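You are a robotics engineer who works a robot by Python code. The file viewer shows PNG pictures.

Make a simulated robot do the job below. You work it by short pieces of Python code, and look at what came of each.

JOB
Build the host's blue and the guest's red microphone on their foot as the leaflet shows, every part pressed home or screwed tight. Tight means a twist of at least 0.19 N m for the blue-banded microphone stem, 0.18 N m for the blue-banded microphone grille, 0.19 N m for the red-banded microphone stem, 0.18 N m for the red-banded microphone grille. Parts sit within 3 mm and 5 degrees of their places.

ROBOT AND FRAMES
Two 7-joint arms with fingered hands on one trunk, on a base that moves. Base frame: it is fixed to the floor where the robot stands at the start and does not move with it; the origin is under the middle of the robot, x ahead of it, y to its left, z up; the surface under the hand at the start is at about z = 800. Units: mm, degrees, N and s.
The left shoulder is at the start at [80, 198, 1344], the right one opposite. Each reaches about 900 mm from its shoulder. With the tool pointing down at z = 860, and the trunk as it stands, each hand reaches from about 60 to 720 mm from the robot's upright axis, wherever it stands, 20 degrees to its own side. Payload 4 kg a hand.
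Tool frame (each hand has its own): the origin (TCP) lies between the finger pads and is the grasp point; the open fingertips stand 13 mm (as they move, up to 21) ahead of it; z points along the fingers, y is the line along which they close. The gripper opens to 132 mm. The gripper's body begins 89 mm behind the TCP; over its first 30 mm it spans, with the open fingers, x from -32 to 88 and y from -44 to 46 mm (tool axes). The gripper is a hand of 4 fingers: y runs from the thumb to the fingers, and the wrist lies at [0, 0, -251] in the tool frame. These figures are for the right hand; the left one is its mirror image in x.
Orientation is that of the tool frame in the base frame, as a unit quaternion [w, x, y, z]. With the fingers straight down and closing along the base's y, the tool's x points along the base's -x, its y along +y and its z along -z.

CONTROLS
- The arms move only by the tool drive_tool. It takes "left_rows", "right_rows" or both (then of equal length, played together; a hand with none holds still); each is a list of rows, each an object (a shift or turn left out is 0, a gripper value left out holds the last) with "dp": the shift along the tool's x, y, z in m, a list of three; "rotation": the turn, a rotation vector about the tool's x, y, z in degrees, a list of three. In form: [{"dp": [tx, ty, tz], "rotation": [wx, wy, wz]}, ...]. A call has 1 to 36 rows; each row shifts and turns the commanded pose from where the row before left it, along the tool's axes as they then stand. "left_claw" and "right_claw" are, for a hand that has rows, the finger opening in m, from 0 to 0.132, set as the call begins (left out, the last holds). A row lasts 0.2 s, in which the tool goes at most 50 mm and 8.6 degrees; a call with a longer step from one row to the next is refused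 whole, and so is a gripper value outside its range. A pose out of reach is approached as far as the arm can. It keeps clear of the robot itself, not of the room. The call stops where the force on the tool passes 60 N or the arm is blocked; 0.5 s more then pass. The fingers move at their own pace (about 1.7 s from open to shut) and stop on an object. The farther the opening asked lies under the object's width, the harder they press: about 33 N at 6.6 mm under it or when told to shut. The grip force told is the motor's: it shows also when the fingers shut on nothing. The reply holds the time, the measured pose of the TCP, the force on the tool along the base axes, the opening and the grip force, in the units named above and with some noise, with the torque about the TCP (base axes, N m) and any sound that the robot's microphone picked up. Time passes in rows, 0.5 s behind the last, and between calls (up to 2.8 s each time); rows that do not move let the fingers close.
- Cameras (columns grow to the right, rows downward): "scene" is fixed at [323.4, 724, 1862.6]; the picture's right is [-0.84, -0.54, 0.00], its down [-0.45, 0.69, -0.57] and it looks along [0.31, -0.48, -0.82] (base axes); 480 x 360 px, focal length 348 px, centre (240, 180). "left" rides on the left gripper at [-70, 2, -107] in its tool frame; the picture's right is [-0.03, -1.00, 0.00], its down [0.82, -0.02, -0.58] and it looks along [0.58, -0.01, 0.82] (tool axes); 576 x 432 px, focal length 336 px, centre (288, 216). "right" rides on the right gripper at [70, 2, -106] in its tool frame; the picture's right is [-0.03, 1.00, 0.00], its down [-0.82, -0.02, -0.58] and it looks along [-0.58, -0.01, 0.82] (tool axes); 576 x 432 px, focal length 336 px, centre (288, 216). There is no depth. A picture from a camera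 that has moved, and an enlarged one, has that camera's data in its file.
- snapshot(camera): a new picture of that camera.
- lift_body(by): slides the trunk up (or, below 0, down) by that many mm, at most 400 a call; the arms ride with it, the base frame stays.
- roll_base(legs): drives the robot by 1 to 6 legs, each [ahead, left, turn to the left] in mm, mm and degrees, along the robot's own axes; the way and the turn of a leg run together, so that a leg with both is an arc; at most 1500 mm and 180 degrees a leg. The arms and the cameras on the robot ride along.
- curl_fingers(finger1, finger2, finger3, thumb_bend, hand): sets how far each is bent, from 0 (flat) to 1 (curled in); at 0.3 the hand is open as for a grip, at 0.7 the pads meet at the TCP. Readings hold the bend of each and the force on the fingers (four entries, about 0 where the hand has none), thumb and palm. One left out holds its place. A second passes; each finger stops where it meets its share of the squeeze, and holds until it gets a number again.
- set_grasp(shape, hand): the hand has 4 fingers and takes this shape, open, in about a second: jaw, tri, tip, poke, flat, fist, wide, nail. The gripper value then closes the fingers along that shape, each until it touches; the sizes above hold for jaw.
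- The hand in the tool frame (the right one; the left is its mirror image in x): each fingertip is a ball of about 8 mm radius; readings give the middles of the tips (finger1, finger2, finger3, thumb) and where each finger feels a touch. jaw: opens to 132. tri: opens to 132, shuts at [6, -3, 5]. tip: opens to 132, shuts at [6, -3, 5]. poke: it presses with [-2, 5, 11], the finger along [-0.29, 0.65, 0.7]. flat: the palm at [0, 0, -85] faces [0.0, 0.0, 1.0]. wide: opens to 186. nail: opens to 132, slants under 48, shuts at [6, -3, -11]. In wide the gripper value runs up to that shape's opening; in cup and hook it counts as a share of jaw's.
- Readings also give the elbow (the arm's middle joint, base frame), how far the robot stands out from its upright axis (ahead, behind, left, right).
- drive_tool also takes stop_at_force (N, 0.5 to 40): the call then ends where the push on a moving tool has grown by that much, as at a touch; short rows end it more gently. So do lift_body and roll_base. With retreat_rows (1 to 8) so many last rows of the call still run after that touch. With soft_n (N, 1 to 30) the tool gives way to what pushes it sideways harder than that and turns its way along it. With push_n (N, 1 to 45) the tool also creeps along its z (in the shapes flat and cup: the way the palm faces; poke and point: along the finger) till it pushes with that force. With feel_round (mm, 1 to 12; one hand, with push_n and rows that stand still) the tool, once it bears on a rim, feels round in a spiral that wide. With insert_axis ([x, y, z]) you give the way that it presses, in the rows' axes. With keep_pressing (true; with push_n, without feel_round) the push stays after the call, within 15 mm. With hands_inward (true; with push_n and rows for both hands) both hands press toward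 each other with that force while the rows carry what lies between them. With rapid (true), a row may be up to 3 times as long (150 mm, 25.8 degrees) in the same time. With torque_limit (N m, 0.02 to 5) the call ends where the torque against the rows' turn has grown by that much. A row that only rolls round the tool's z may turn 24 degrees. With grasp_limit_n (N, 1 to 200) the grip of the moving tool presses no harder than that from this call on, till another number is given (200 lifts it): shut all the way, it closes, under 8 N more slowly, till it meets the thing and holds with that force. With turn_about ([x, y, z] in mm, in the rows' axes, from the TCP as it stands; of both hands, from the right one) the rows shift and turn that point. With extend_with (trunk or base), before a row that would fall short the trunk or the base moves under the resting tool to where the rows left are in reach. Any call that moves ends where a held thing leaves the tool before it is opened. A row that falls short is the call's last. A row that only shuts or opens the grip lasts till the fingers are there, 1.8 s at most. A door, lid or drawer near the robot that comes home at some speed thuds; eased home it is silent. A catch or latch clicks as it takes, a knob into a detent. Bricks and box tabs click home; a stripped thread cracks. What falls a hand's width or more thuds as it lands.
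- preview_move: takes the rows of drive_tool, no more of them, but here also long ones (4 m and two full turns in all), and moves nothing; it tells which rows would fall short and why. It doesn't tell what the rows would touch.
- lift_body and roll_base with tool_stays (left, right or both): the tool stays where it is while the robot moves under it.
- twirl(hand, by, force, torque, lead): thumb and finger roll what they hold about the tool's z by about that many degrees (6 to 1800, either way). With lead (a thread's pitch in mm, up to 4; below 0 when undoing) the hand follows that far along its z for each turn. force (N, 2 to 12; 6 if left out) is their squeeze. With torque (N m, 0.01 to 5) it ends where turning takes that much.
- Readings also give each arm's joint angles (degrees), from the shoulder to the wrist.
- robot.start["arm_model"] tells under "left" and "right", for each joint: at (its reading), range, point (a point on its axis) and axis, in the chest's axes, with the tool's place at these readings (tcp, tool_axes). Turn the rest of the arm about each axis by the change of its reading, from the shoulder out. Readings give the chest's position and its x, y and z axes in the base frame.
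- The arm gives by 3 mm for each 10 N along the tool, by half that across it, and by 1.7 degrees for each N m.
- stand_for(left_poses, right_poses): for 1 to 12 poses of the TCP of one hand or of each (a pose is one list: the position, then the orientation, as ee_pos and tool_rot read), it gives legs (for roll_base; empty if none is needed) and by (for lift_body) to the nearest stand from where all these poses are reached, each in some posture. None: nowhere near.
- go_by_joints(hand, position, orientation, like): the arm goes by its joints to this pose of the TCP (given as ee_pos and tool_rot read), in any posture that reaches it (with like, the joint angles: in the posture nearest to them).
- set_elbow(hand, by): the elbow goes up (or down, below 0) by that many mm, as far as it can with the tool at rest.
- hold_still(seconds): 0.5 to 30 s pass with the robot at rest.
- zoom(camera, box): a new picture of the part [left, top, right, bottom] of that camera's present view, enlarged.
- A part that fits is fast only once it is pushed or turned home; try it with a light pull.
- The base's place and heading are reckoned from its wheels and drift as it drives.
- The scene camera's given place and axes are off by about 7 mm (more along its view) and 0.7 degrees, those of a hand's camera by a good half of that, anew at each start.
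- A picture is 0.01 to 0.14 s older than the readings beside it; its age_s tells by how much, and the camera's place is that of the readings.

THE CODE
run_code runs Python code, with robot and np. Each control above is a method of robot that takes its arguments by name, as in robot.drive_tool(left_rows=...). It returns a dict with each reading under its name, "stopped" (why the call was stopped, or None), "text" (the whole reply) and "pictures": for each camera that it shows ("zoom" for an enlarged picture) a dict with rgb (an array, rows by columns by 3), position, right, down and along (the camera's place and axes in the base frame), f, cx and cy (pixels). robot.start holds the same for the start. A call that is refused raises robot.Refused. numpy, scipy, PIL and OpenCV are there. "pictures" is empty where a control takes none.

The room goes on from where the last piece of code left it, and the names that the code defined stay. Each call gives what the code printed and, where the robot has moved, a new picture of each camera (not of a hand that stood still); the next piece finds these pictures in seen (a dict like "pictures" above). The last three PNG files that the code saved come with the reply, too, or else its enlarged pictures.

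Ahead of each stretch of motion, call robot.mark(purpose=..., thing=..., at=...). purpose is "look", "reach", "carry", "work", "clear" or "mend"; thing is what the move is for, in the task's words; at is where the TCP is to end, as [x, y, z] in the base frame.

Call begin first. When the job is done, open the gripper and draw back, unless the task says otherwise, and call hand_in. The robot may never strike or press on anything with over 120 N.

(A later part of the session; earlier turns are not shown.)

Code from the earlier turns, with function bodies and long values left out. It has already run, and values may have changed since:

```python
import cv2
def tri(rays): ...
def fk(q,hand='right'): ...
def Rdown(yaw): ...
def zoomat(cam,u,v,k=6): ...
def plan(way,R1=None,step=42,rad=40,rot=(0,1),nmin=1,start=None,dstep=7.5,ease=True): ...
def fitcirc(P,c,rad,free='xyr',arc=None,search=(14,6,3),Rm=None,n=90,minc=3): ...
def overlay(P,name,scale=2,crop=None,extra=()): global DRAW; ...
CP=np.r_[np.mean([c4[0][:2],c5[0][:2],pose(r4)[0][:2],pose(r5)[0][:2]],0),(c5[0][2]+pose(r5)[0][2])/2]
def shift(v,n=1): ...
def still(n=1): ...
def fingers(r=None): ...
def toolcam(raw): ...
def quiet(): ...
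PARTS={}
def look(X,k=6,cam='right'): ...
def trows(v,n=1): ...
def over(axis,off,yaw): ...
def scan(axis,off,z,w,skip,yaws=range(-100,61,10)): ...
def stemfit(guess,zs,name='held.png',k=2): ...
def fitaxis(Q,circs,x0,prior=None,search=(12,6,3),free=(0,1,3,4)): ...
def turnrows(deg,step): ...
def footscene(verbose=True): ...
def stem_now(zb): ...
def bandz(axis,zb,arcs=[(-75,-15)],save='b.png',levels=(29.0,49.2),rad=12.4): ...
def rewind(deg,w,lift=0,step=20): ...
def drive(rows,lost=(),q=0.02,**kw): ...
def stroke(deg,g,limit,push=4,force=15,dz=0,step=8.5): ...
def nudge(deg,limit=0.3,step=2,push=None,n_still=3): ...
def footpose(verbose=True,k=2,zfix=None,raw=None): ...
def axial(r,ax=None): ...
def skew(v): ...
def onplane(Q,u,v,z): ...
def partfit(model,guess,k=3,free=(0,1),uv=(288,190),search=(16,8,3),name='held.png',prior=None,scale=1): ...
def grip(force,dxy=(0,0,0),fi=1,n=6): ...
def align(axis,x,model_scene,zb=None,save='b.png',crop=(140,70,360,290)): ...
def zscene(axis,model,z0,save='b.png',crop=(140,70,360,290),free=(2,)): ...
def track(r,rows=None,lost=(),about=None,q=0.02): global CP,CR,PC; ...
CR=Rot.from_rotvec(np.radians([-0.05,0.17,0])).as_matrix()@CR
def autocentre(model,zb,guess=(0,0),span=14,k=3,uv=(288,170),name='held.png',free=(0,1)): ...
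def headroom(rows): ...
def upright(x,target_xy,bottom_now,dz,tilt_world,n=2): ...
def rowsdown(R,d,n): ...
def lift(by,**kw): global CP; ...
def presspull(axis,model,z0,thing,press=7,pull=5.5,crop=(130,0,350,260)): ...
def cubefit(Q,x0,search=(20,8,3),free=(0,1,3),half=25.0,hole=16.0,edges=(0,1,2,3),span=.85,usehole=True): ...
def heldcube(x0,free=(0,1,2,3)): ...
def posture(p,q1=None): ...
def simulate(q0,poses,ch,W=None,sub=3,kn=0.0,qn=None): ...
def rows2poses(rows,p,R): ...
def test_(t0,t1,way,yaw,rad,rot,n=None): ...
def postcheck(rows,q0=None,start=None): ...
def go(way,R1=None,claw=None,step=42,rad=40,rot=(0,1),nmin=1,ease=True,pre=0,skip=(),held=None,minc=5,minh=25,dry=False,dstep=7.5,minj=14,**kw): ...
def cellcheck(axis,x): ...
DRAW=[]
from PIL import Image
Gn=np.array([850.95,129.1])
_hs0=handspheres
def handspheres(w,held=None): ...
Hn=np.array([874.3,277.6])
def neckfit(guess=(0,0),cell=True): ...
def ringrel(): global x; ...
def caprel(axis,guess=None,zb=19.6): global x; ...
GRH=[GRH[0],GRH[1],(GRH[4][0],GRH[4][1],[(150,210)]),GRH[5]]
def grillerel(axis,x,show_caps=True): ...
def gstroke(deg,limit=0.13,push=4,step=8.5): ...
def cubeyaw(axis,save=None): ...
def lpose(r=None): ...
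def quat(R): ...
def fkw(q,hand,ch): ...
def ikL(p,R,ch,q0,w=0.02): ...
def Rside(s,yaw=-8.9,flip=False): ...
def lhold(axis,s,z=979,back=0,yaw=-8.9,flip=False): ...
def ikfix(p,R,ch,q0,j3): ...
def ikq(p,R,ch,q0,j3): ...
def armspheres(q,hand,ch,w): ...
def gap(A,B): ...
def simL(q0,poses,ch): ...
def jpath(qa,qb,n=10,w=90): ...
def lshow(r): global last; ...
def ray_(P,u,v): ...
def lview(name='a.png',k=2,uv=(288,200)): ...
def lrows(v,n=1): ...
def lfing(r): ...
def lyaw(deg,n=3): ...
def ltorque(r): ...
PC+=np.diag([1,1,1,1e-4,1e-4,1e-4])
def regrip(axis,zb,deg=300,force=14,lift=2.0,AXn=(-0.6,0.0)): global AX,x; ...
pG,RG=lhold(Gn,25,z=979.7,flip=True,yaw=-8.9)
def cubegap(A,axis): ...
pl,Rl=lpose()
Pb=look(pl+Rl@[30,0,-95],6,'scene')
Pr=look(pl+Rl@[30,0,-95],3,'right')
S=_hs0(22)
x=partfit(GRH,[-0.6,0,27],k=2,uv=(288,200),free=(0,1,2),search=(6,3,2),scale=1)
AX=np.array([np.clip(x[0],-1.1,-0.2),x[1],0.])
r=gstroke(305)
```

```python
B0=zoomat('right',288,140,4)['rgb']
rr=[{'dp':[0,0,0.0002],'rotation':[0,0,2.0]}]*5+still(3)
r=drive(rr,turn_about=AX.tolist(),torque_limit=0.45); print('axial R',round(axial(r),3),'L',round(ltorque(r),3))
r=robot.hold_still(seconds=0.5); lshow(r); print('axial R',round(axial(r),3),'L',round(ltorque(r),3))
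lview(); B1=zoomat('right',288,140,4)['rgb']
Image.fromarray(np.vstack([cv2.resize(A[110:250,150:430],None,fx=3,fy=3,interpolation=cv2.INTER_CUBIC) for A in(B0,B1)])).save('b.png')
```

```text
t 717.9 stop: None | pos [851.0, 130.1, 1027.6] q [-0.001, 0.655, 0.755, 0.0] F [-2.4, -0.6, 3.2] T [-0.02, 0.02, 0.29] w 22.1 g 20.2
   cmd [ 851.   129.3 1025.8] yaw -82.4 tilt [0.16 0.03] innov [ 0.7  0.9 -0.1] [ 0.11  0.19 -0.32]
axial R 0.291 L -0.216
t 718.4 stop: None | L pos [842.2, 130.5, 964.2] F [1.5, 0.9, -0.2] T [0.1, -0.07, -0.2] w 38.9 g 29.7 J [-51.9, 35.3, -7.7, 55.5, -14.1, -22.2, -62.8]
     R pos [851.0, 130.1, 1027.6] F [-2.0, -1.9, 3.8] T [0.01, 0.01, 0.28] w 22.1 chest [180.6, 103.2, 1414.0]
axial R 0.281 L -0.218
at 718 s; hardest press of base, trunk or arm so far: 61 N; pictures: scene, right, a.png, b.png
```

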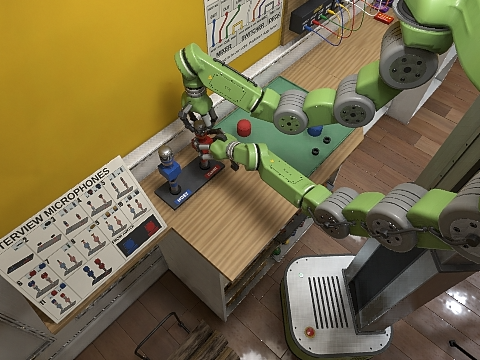

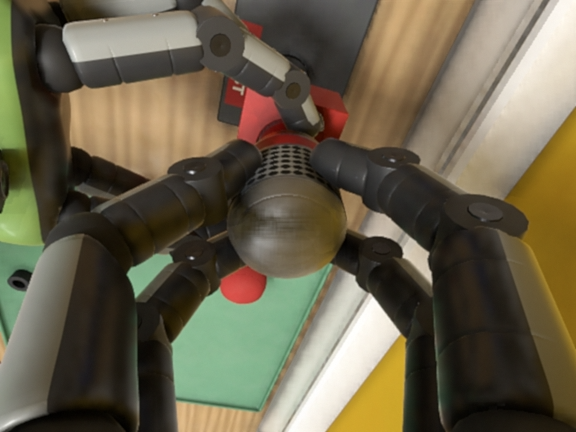

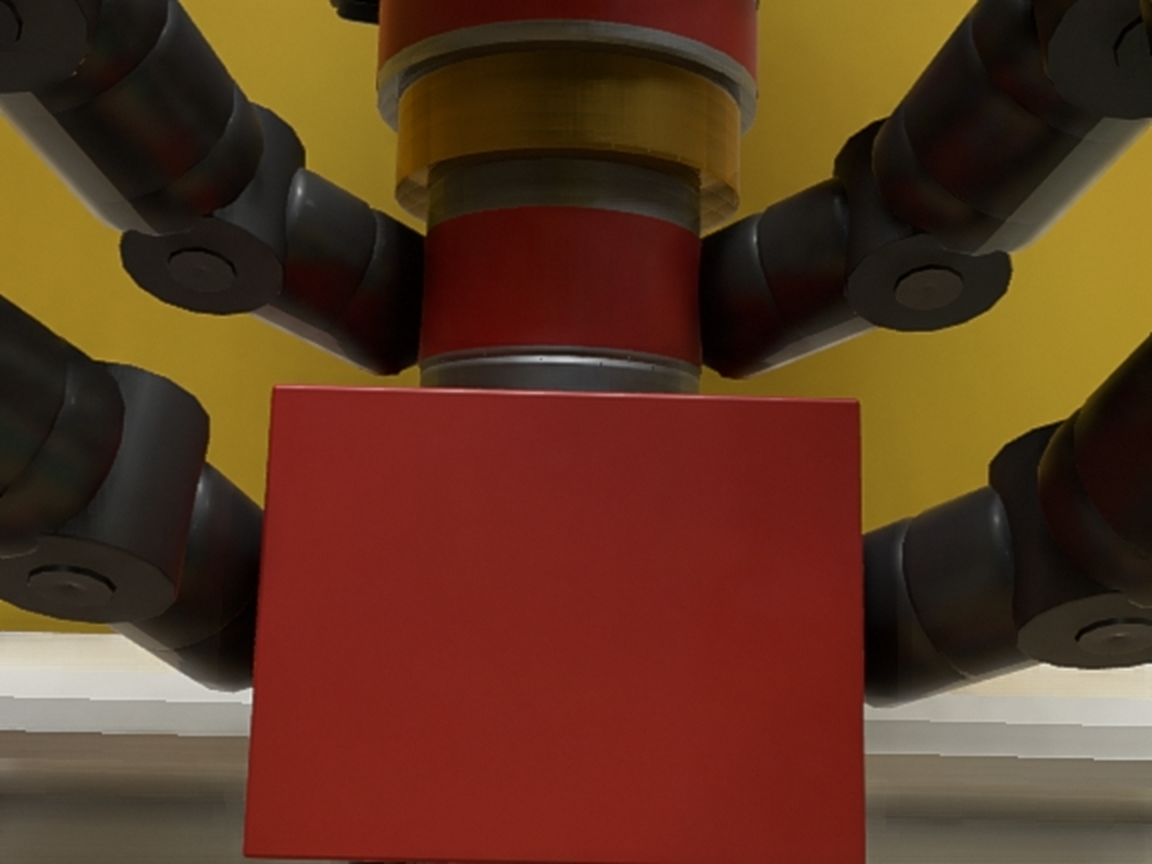

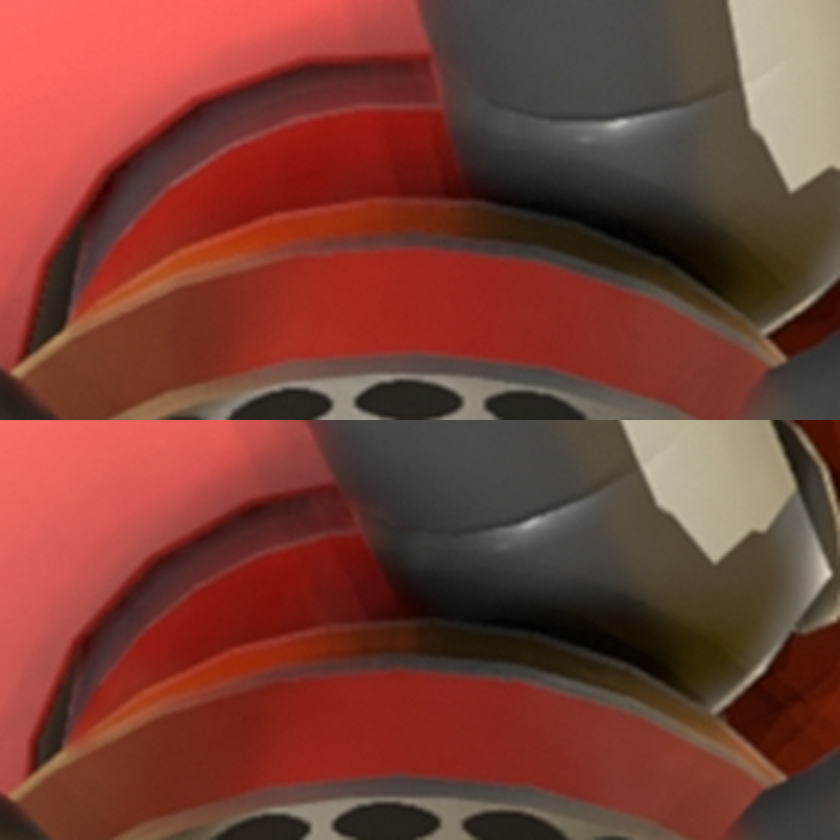

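```python
robot.mark(purpose='clear',thing='red-banded grille',at=(CP+[0,0,50]).round(1).tolist())
r=robot.drive_tool(left_rows=still(3),right_rows=shift([0,0,1.5])+still(2),left_claw=0.076,right_claw=0.052); lshow(r); track(r,None,'z')
PARTS['G']=[*Gn,21,1051]
fR=np.array(PARTS['foamR'][:2]); P=look([*fR,835],6,'scene')
s,e=fitaxis(P,[(0.3,30,[(-80,80)])],[*fR,806.7,0,0,1],search=(6,3,2),free=(0,1)); print(s,e); overlay(P,'b.png',2); fR=s[:2]; PARTS['foamR'][:2]=list(fR)
scan(fR,(0,0),839,76,('foamR',),range(-90,31,15))
ch0=np.array(last['chest position']); pl,Rl=lpose()
yw=-45; R=Rdown(yw)
way=[CP+[0,0,68],[835,10,1085],[*fR,960],[*fR,895]]
rows,m,Q_=go(way,R,claw=76,rad=30,dry=True,rot=(0.15,0.9),step=36)
pB,_=lhold(Gn,25,back=75,flip=True,yaw=-8.9); pPark=np.array([660,235,1025.])
lr=still(1)+plan([pB,pPark],Rside(22,-8.9,True),start=(pl,Rl),step=26,rad=30,nmin=len(rows)-1); print(len(rows),len(lr),robot.preview_move(left_rows=lr)['text'].split('\n')[0])
QL=simL(last['left_joint angles'],rows2poses(lr,pl,Rl),ch0); print(QL[-1].round(0),[fk(q,'left')[2][2][:2].round(0).tolist() for q in QL[::3]])
print([(round(gap(armspheres(a,'left',ch0,76),armspheres(b,'right',ch0,70))),round(min(cubegap(armspheres(a,'left',ch0,76),a_) for a_ in(Hn,Gn)))) for a,b in zip(QL,Q_)])
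```

```text
t 719.5 stop: None | L pos [842.2, 130.8, 964.1] F [-0.9, 0.7, -0.2] T [0.04, -0.02, -0.02] w 70.9 g 0.0 J [-52.0, 35.1, -7.6, 55.9, -14.7, -22.6, -61.8]
     R pos [851.2, 130.1, 1027.8] F [0.5, 0.5, 0.7] T [-0.01, -0.01, -0.04] w 52.4 chest [183.3, 102.7, 1412.3]
   cmd [ 851.1  129.7 1027.8] yaw -82.4 tilt [0.07 0.09] innov [0.2 0.8 2. ] [ 0.13  0.17 -0.02]
[ 825.17299163 -105.96416681  806.7           0.            0.        ] 0.24669985017058566
[(-90, 47, 'wall'), (-75, 47, 'wall'), (-60, 51, 'wall'), (-45, 59, 'wall'), (-30, 70, 'wall'), (-15, 83, 'wall'), (0, 80, 'wall'), (15, 67, 'wall'), (30, 56, 'wall')]
   clearance [('G', 9.2, 0), ('foamR', 20.8, 13), ('Gr', 22.9, 0), ('Gc', 51.8, 0)]
   headroom 113 far 543
   J3x min 99.0 at 0 | j3 max 64.0 j6 max 164.0 j7 78.0 118.0 end [ 47.  10.  32.  56. 139. 120.  83.]
14 14 every row is in reach
[-43.  -9.   4. 110.  14. -43. -81.] [[138.0, 121.0], [120.0, 143.0], [99.0, 172.0], [80.0, 196.0], [62.0, 214.0]]
[(19, 12), (39, 12), (66, 12), (61, 22), (63, 38), (83, 55), (112, 72), (131, 89), (141, 106), (161, 123), (174, 140), (182, 158), (185, 170), (186, 175)]
at 719 s; hardest press of base, trunk or arm so far: 61 N; pictures: scene, right, left, b.png
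```

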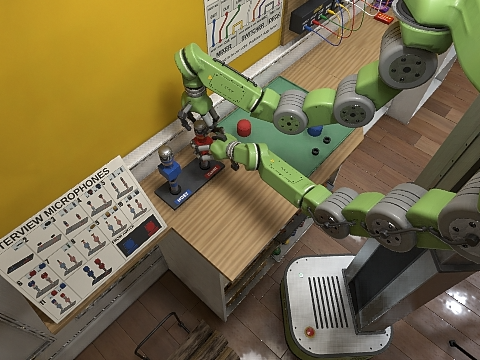

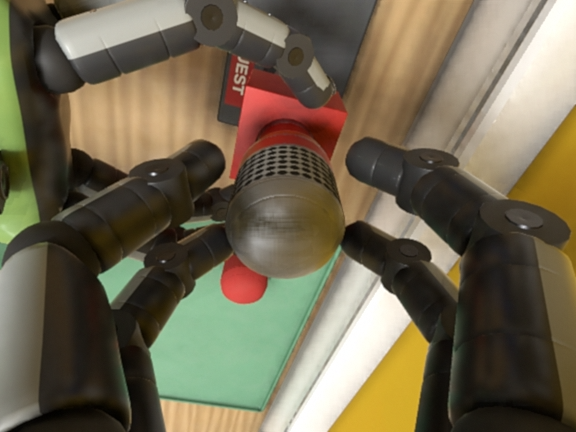

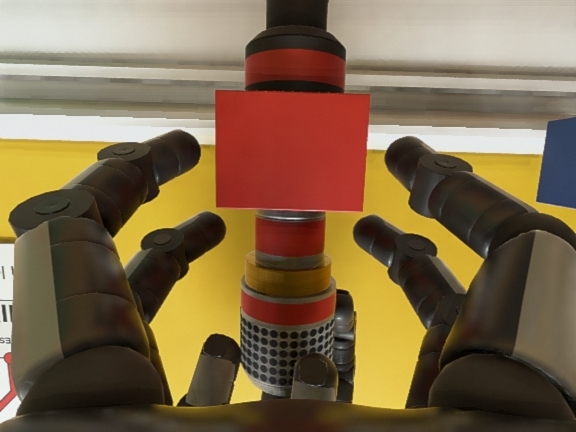

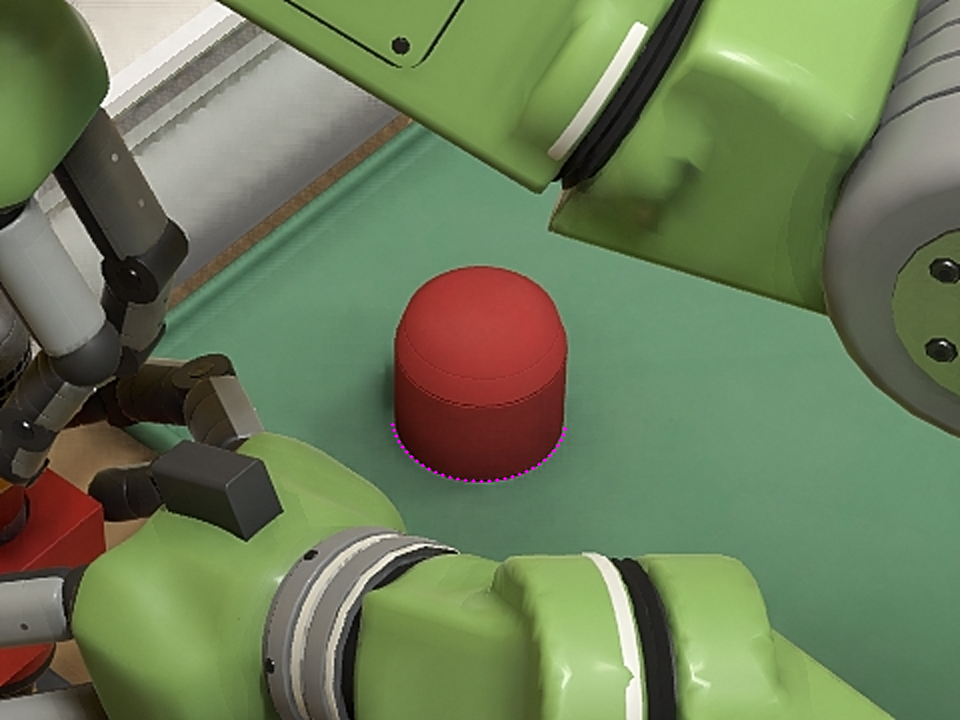

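```python
robot.mark(purpose='reach',thing='red foam',at=[*fR.round(1),839])
r=robot.drive_tool(left_rows=lr,right_rows=rows,right_claw=0.070); lshow(r); PC+=np.diag([1,1,1,1e-4,1e-4,1e-4]); track(r,rows)
raw=zoomat('right',288,150,2); Q=toolcam(raw)
a,e=fitaxis(Q,[(0.3,29.6,[(-70,70)])],[0,0,CP[2]-806.7,0,0,-1],search=(12,6,3),free=(0,1)); print(a,e); overlay(Q,'held.png',2)
cubeyaw(Hn); cubeyaw(Gn,'b.png')
```

```text
t 722.8 stop: None | L pos [658.5, 235.3, 1025.9] F [-0.1, 0.0, 0.2] T [-0.01, 0.02, 0.01] w 76.1 g 0.0 J [-42.9, -7.8, 2.3, 110.1, 13.4, -43.0, -81.1]
     R pos [825.0, -106.5, 895.8] F [-0.3, 0.4, 1.0] T [0.03, -0.05, 0.01] w 69.7 chest [182.6, 102.9, 1415.2]
   cmd [ 824.8 -106.5  895.8] yaw -45.2 tilt [ 0.04 -0.23] innov [-0.2 -0.5  0.8] [-0.26 -0.02 -0.39]
[-0.54222741  1.26069911 89.1430477   0.          0.        ] 0.2764280772987799
   cube [873.67 278.62 966.    -7.99   0.     0.  ] 0.42
   cube [849.41 129.85 966.    -8.24   0.     0.  ] 0.3
at 723 s; hardest press of base, trunk or arm so far: 61 N; pictures: scene, right, left, held.png, b.png
```

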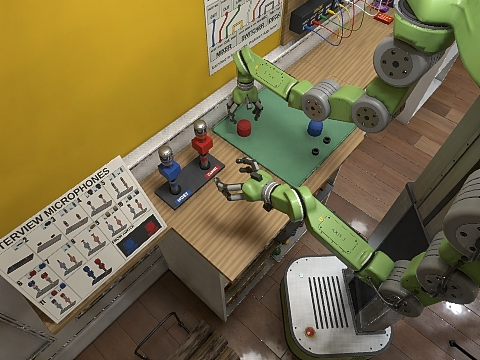

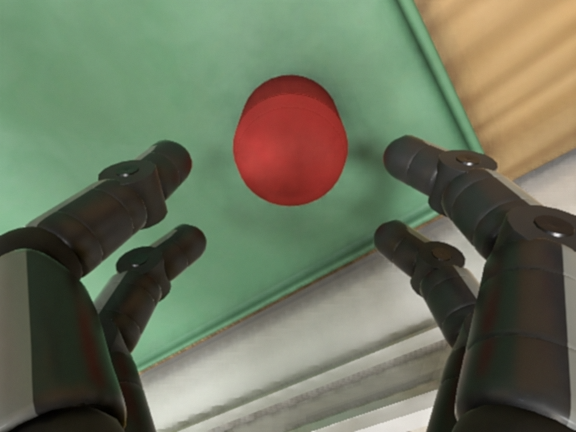

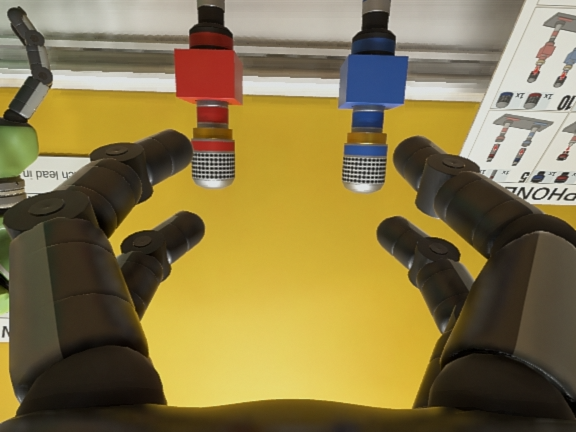

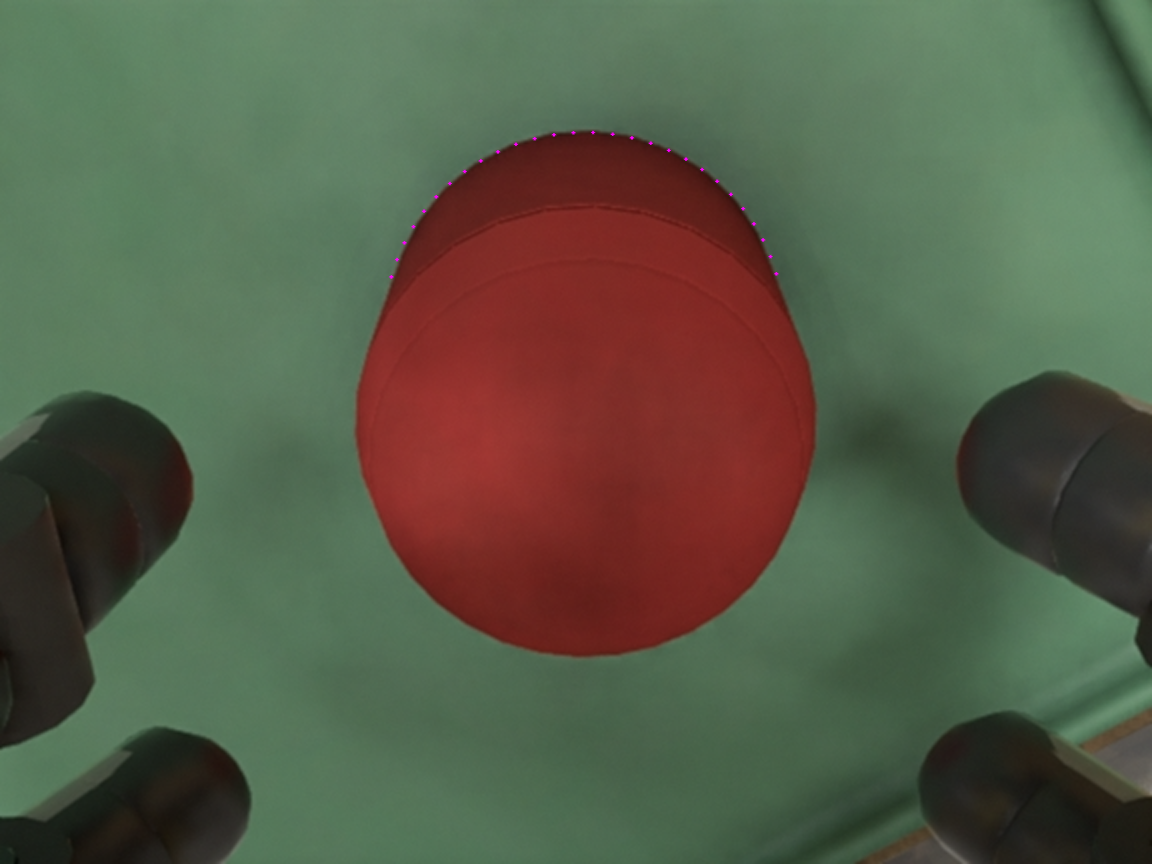

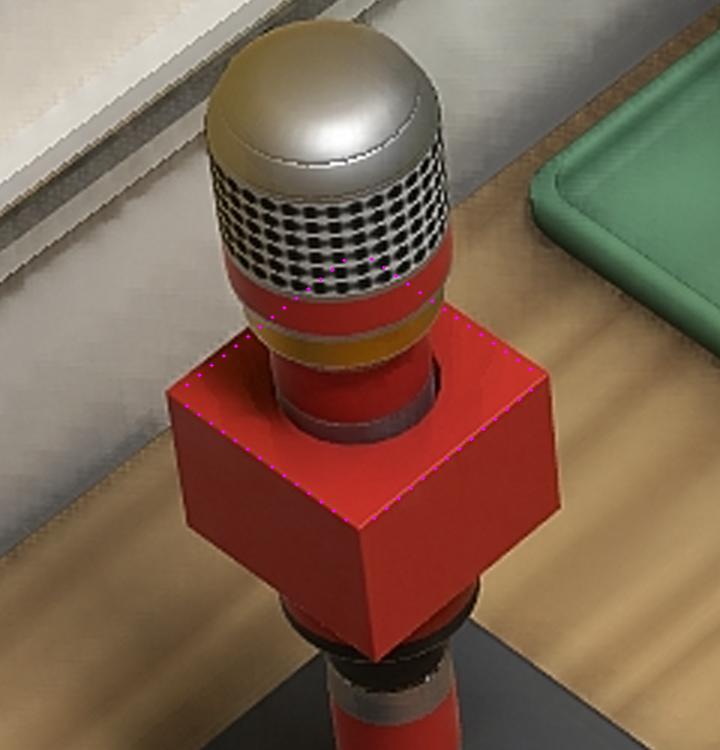

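```python
raw=zoomat('left',214,150,6); Image.fromarray(np.clip(255*(raw['rgb'][::-1,::-1]/255.)**0.7,0,255).astype(np.uint8)).resize((1152,864),Image.LANCZOS).save('a.png')
c,e=fitcirc(Q,[a[0],a[1],a[2]-0.3],29.5,free='xyr',arc=[(-70,70)],search=(4,2)); print('bottom',c,e)
b,e=fitaxis(Q,[(0,c[3],[(-55,55)])],[c[0],c[1],a[2]-38,0,0,-1],search=(8,4,2),free=(2,)); print('seam',a[2]-b[2],e); hs=a[2]-b[2]; RF=c[3]
d=CR@np.array([(c[0]+0.5)*0.7,c[1]*0.7,0])
r=go([np.r_[CP[:2]+d[:2],875],np.r_[CP[:2]+d[:2],836]],Rdown(-45),step=20,rad=5,skip=('foamR',),nmin=4)
raw=zoomat('right',288,200,2); Q=toolcam(raw)
x,e=fitaxis(Q,[(0.3,RF,[(-60,60)])],[-0.5,0,CP[2]-806.7,0,0,-1],search=(8,4,2),free=(0,1)); print(x,e)
b,e=fitaxis(Q,[(0,RF,[(-55,55)])],[x[0],x[1],x[2]-hs,0,0,-1],search=(8,4,2),free=(2,)); print('seam',x[2]-b[2],e); hs=x[2]-b[2]
b2,e=fitaxis(Q,[(0,26,[(140,220)])],[x[0],x[1],x[2]-48,0,0,-1],search=(30,10,3),free=(2,)); print('far',x[2]-b2[2],e)
FOAM=[(0.3,RF,[(-38,38)]),(hs,RF,[(-95,95)]),(x[2]-b2[2],26,[(140,220)])]
overlay(Q,'held.png',2)
```

```text
bottom [ 0.2304598   1.28146244 88.8430477  28.94862293] 0.11719975238075755
seam 39.08440958575207 0.25889695127533563
   clearance [('wall', 57.6, 2), ('Gc', 139.9, 1), ('G', 148.8, 2), ('Gr', 150.8, 2)]
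   headroom 305 far 576
   J3x min 99.0 at 0 | j3 max 47.0 j6 max 111.0 j7 88.0 93.0 end [ 47.  10.  37.  36. 149. 100.  93.]
t 724.9 stop: None | pos [826.3, -106.0, 836.7] q [0.0, 0.382, 0.924, 0.001] F [-0.4, -0.9, -0.2] T [-0.02, 0.01, -0.02] w 69.7 g 0.0
   cmd [ 825.6 -105.6  836.3] yaw -44.9 tilt [0.04 0.02] innov [ 1.3 -0.5  0.7] [ 0.11 -0.04  0.08]
[-0.35596361 -0.42060743 29.5500492   0.          0.        ] 0.041962814391971984
seam 38.57554614274355 0.33286670205290486
far 47.09554025695823 0.030336532963529346
at 725 s; hardest press of base, trunk or arm so far: 61 N; pictures: scene, right, a.png, held.png
```

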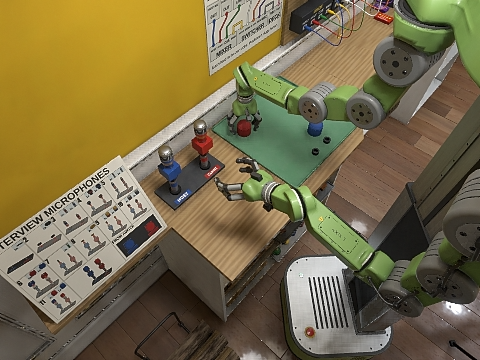

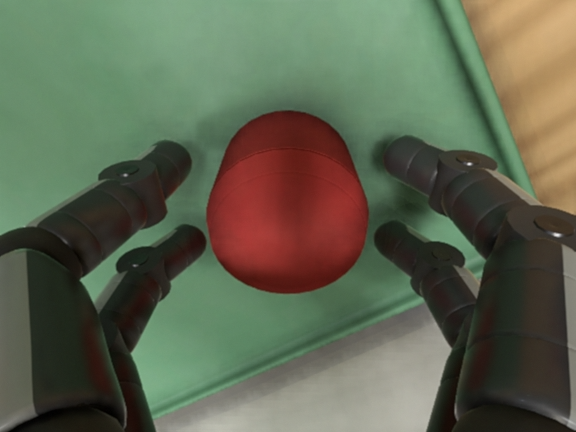

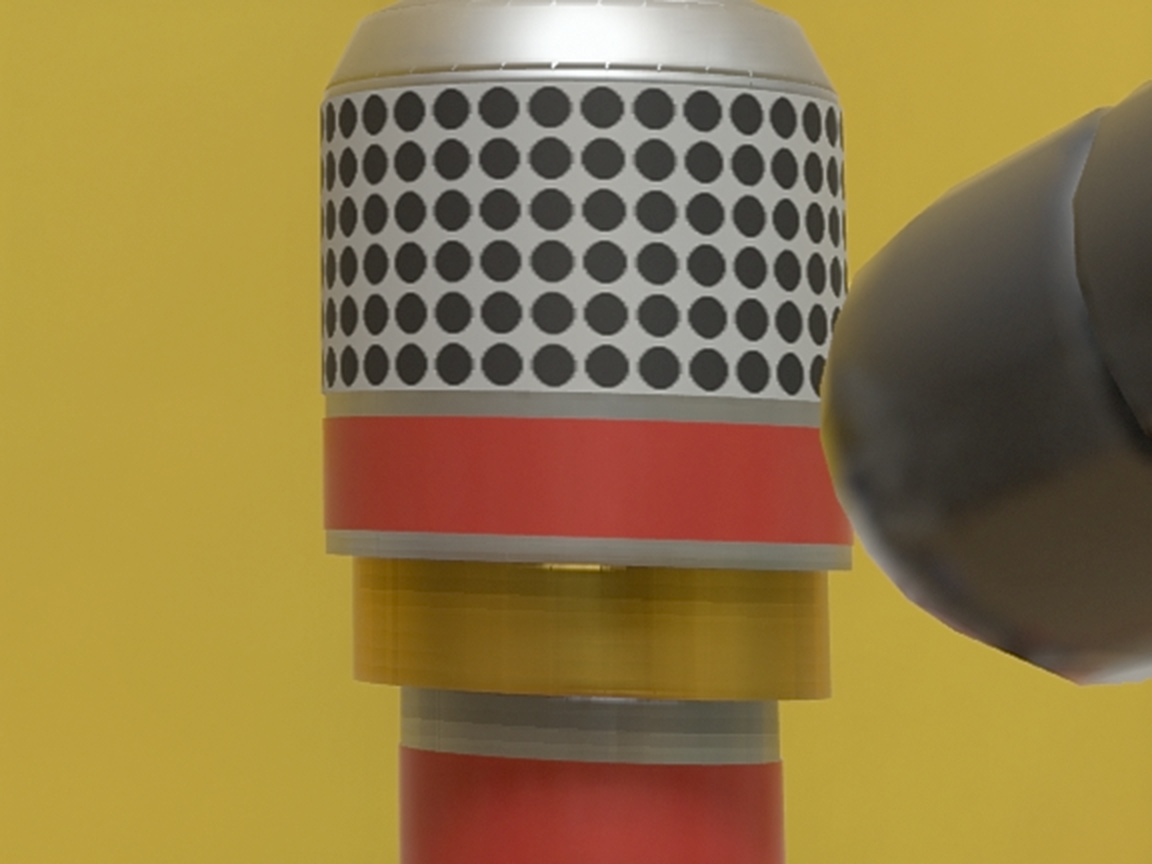

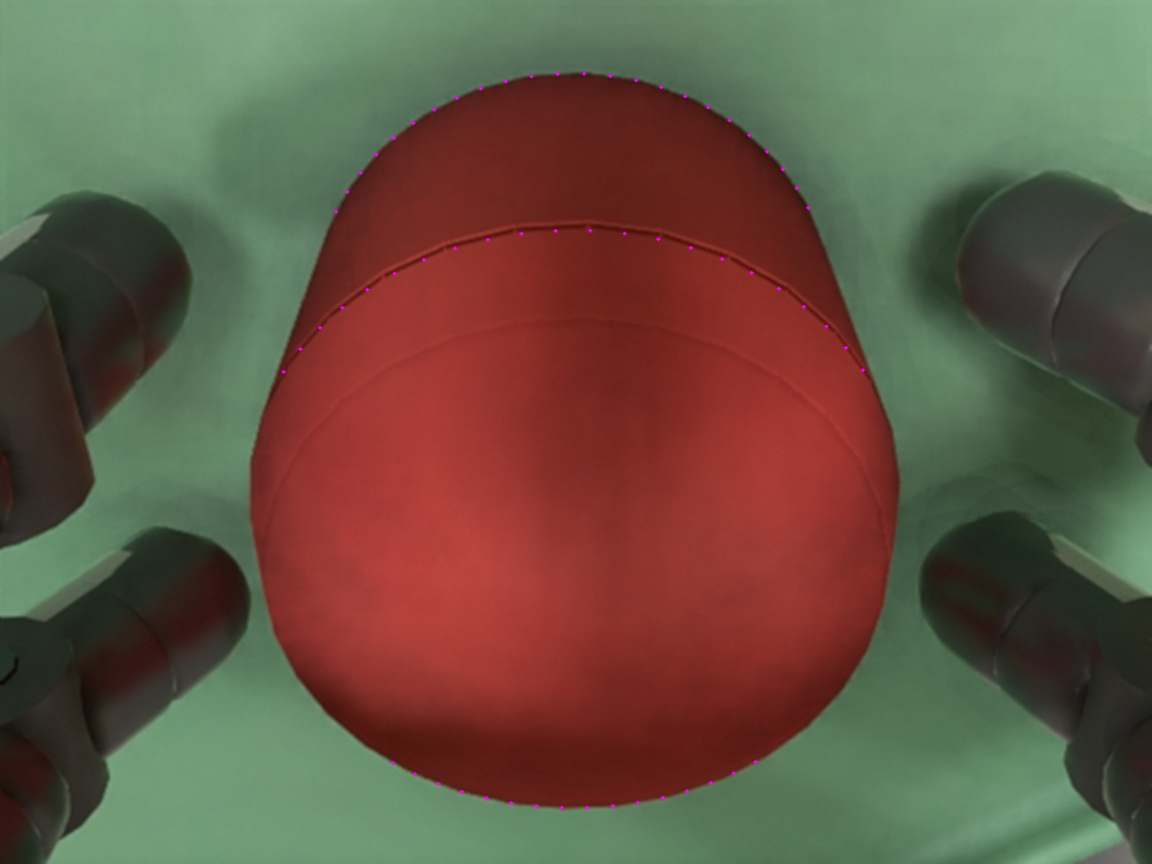

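```python
r=grip(14,n=6)
x=partfit(FOAM,[-0.4,-0.4,28.5],k=2,uv=(288,200),free=(0,1,2),search=(8,4,2),scale=1)
assert sum(f>4 for f in r['right_finger forces'])>=4
yw=-30; R=Rdown(yw); t=over(Gn,x,yw)
robot.mark(purpose='carry',thing='red foam',at=[*t.round(1),1041])
way=[CP+[0,0,90],[838,10,1102],[*t,1104],[*t,x[2]+1057]]
r=go(way,R,skip=('foamR',),rad=30,held=(29,-28,x[2]),rot=(0.1,.9),minc=3,step=38)
del PARTS['foamR']; fingers()
x=partfit(FOAM,x,k=2,uv=(288,200),free=(0,1,2,3,4),prior=np.array([9,9,1,3,3.]),search=(5,3,2),scale=1)
raw=zoomat('left',214,200,3); Image.fromarray(raw['rgb'][::-1,::-1]).resize((1152,864),Image.LANCZOS).save('a.png')
def foamrel(axis,x):
    P=look([*axis,1045],6,'scene')
    g_,e=fitaxis(P,[(0.3,21,[(-80,80)])],[*axis,1002.2,0,0,1],search=(4,3,2),free=(0,1)); print('   scene grille',g_.round(2),round(e,2))
    for dz in(-1.5,0,1.5):
        xs,e=fitaxis(P,[(0.3,RF,[(-85,85)])],[*axis,CP[2]-x[2]+dz,0,0,1],search=(8,4,2),free=(0,1)); print('   dz',dz,xs.round(2),round(e,2))
        if dz: DRAW.pop()
    print('   cmd',(CP+CR@x[:3]).round(2)); overlay(P,'b.png',4,crop=(140,70,350,290))
foamrel(Gn,x)
```

```text
t 727.2 stop: None | pos [826.5, -106.5, 834.9] q [0.0, 0.382, 0.924, 0.001] F [0.6, 0.8, 0.0] T [-0.05, 0.0, 0.0] w 39.1 g 9.9
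   cmd [ 825.7 -105.7  836.2] yaw -44.9 tilt [0.04 0.03] innov [ 0.9 -0.9 -1.4] [ 0.08 -0.01  0.01]
   tips [[17.9, 28.8, 5.2], [-18.0, 29.1, 5.1], [-18.0, -28.4, 5.0], [18.3, -26.4, 5.2]] ff [8.6, 8.9, 7.1, 0.0, 9.8, 0.1] touch [[15.8, 23.0, 5.1], [-15.5, 24.6, 6.1], [-15.8, -23.6, 5.0], [16.2, -22.0, 4.6]]
   part in tool [-1.83  0.68 28.76  0.    0.  ] 0.31
   clearance [('G', 8.6, 13), ('Gr', 56.6, 13), ('wall', 60.6, 1), ('H', 86.0, 13)]
   headroom 107 far 571
   J3x min 99.0 at 0 | j3 max 78.0 j6 max 149.0 j7 67.0 92.0 end [ 19.  14.  66.  32. 122. 146.  78.]
t 730.5 stop: None | pos [849.7, 130.5, 1084.8] q [0.0, 0.258, 0.966, 0.003] F [0.4, 0.6, -0.4] T [0.03, 0.0, 0.01] w 39.2 g 9.9
   cmd [ 849.2  129.6 1085.6] yaw -30.0 tilt [0.01 0.04] innov [ 0.7  1.1 -1. ] [ 0.33 -0.09  0.09]
   tips [[17.7, 26.6, 5.3], [-18.0, 29.1, 5.1], [-18.0, -28.4, 5.0], [18.3, -26.4, 5.2]] ff [10.0, 10.6, 9.9, 0.1, 11.1, 0.0] touch [[15.6, 23.3, 4.4], [-16.5, 25.2, 5.1], [-16.0, -24.5, 4.6], [16.8, -21.8, 5.4]]
   part in tool [-1.86  0.81 28.59 -0.16 -0.11] 0.2
   scene grille [ 851.12  129.07 1002.2     0.      0.  ] 0.03
   dz -1.5 [ 851.72  129.38 1055.49    0.      0.  ] 0.28
   dz 0 [ 850.8   130.45 1056.99    0.      0.  ] 0.27
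   dz 1.5 [ 849.88  131.51 1058.49    0.      0.  ] 0.3
   cmd [ 851.24  129.42 1056.99]
at 730 s; hardest press of base, trunk or arm so far: 61 N; pictures: scene, right, held.png, a.png, b.png
```

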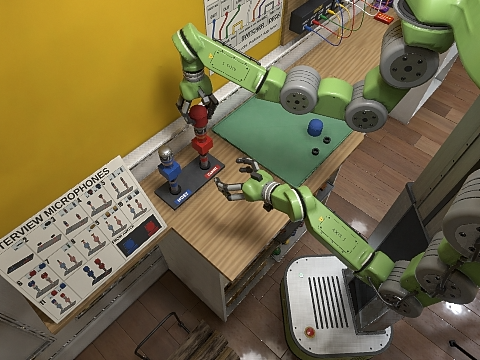

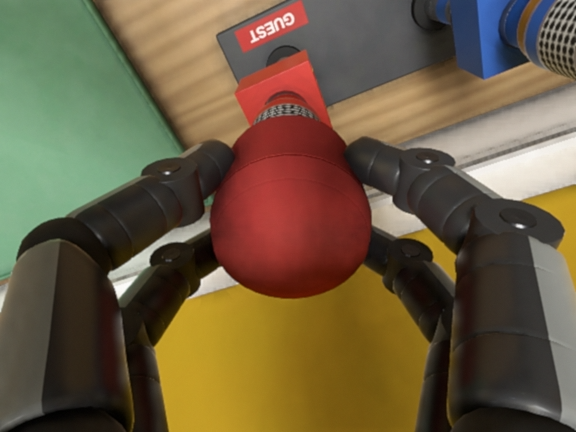

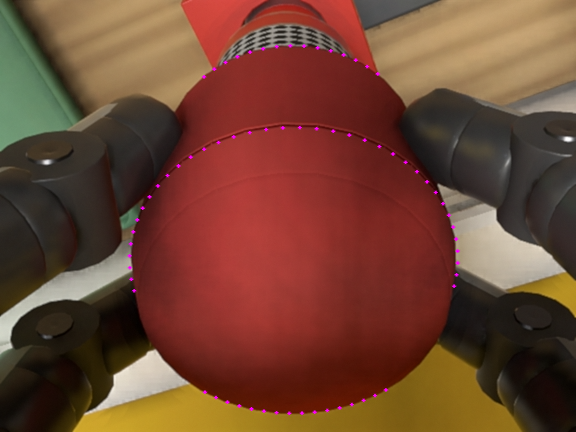

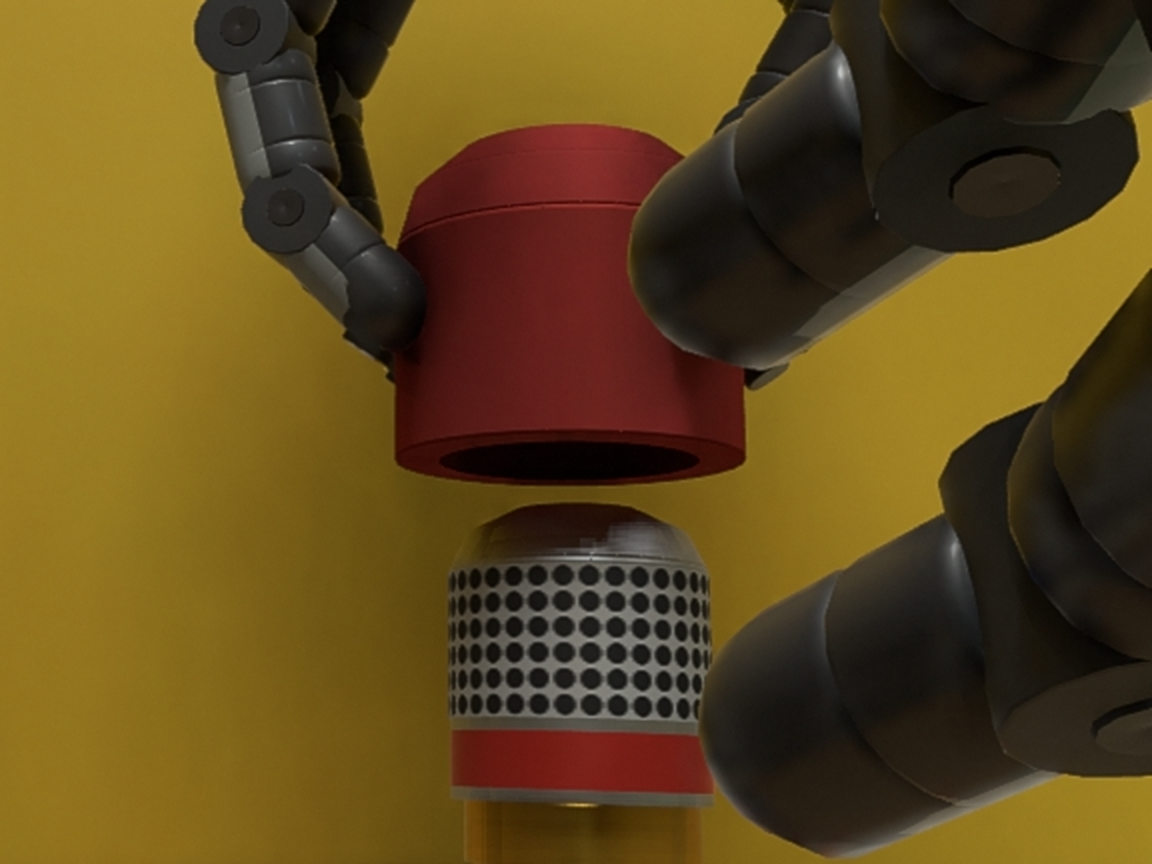

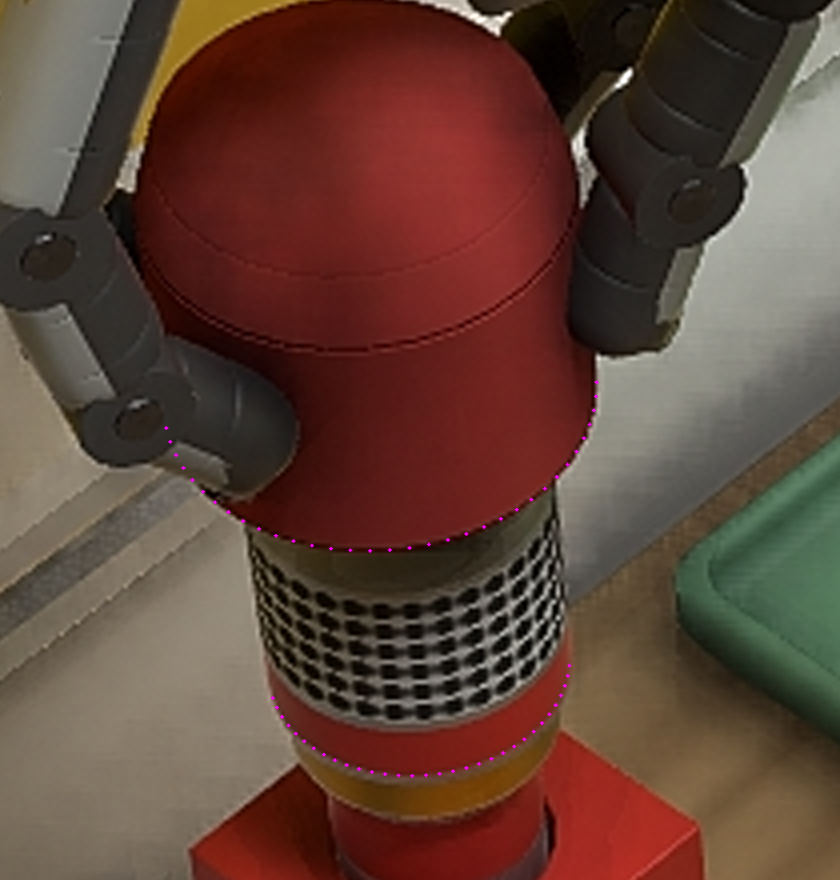

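```python
r=drive(shift([0.25,-0.85,-12],2)+shift([0,0,-14],5)+shift([0,0,-12],4)+shift([0,0,-14],9),lost='z',stop_at_force=4.0)
fingers()
x=partfit(FOAM,x,k=2,uv=(288,200),free=(0,1,2,3,4),prior=np.array([9,9,1,3,3.]),search=(5,3,2),scale=1)
raw=zoomat('left',214,170,3); Image.fromarray(raw['rgb'][::-1,::-1]).resize((1152,864),Image.LANCZOS).save('a.png')
FS=[(0.3,RF,[(-85,85)])]
print(zscene(Gn,FS,CP[2]-x[2],crop=(140,70,350,290)))
```

```text
t 734.8 stop: stopped in row 19 (right hand): the force on the tool changed by as much as was asked; the commanded pose now lies on the row's line, as far along as the tool got | pos [848.9, 129.2, 1040.7] q [0.0, 0.258, 0.966, 0.002] F [0.1, -0.6, -0.8] T [-0.03, 0.01, 0.03] w 39.1 g 14.3
   cmd [ 849.3  128.8 1040.7] yaw -30.0 tilt [0.02 0.07] innov [-0.6  0.4  7.1] [ 0.18 -0.05  0.11]
   !! heard: snap
   tips [[17.7, 26.6, 5.3], [-18.0, 29.1, 5.1], [-18.0, -28.4, 5.0], [18.3, -26.4, 5.2]] ff [13.0, 14.3, 13.0, 0.1, 15.5, 0.0] touch [[16.4, 23.6, 4.3], [-15.7, 24.8, 5.4], [-15.7, -24.1, 4.8], [16.2, -21.9, 5.3]]
   part in tool [-2.01  0.53 28.53  0.04  0.19] 0.27
(array([ 850.95,  129.1 , 1011.99,    0.  ,    0.  ]), 0.51)
at 735 s; hardest press of base, trunk or arm so far: 61 N; pictures: scene, right, held.png, a.png, b.png
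```

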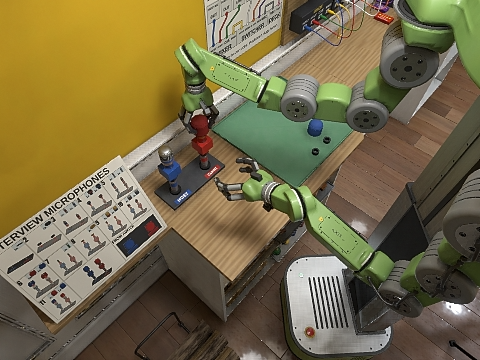

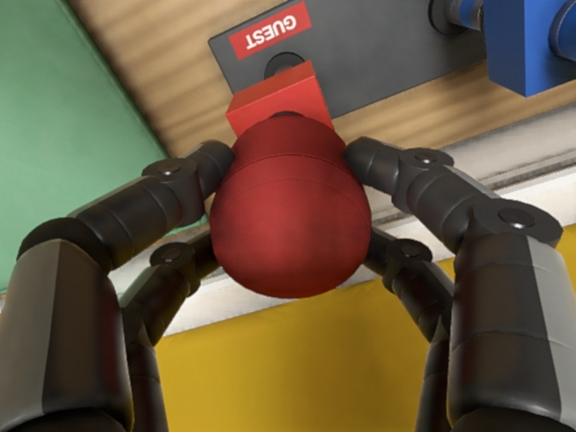

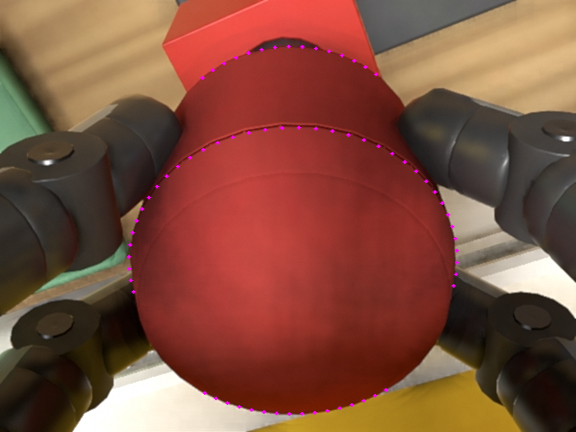

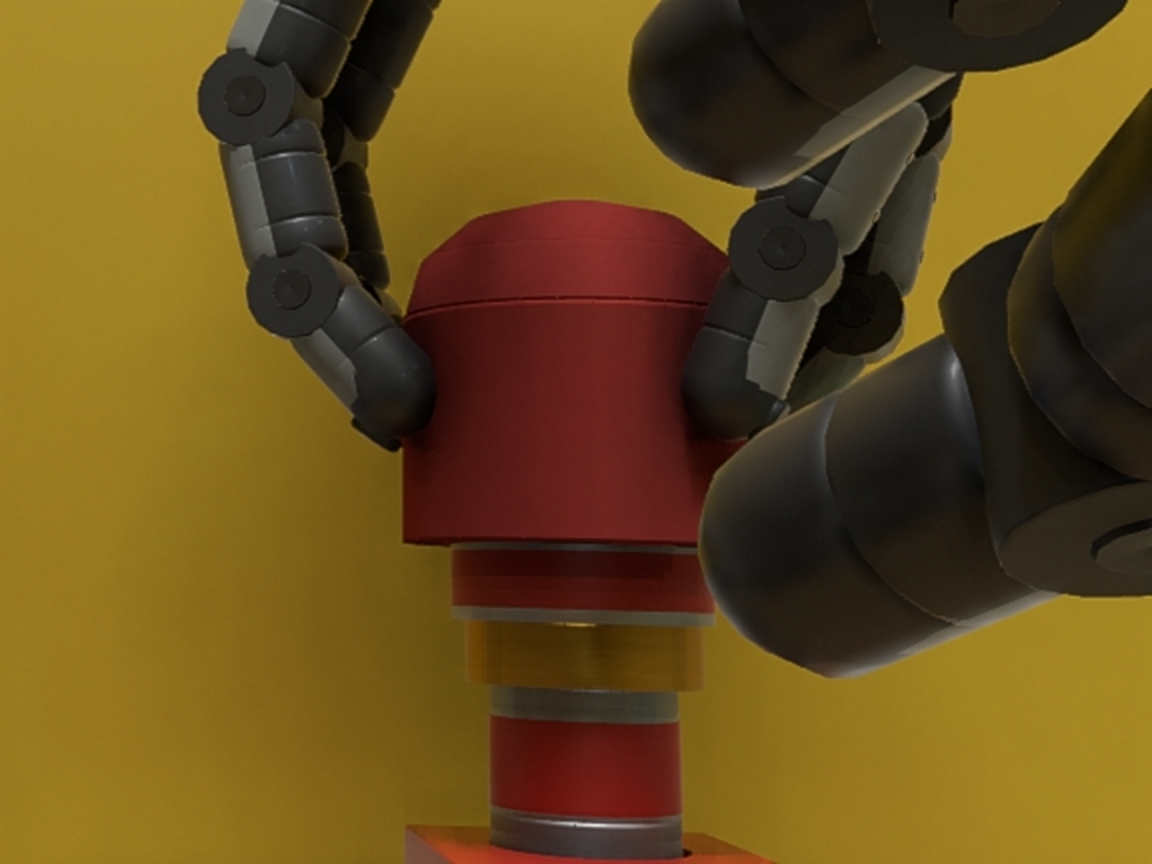

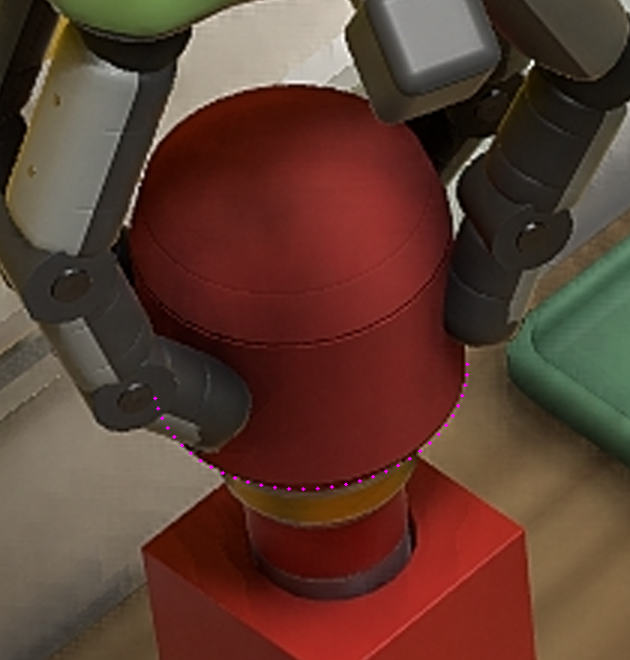

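```python
def lside(u,name=None):
    raw=zoomat('left',u,140,6); im=raw['rgb'][::-1,::-1]
    return np.clip(255*(im/255.)**0.7,0,255).astype(np.uint8)
robot.mark(purpose='work',thing='red foam',at=CP.round(1).tolist())
I0=lside(214)
r=drive(still(6),lost='z',push_n=12); F=r['right_ft_force'][2]; I1=lside(214)
r=drive(shift([0,0,0.5*F+1.0],3)+still(3)); print(r.get('right_mean force')); I2=lside(214)
Image.fromarray(np.hstack([I0[:,80:500],I1[:,80:500],I2[:,80:500]])).save('a.png')
```

```text
t 736.5 stop: None | pos [849.0, 128.6, 1039.6] q [0.002, 0.258, 0.966, 0.003] F [-1.0, -1.6, 11.3] T [-0.08, 0.07, 0.02] w 39.6 g 14.3
   cmd [ 849.3  128.8 1032.8] yaw -30.0 tilt [0.03 0.08] innov [-0.   0.2 -7.9] [ 0.44 -0.5   0.01]
t 738.9 stop: None | pos [849.6, 128.2, 1039.8] q [0.001, 0.258, 0.966, 0.002] F [1.0, 0.2, 1.8] T [0.04, -0.02, 0.0] w 39.0 g 12.2
   cmd [ 849.3  128.8 1039.7] yaw -30.0 tilt [0.04 0.08] innov [ 0.3 -0.6  0.3] [ 0.11 -0.14  0.08]
[0.22, -0.15, 1.07]
at 739 s; hardest press of base, trunk or arm so far: 61 N; pictures: scene, a.png
```

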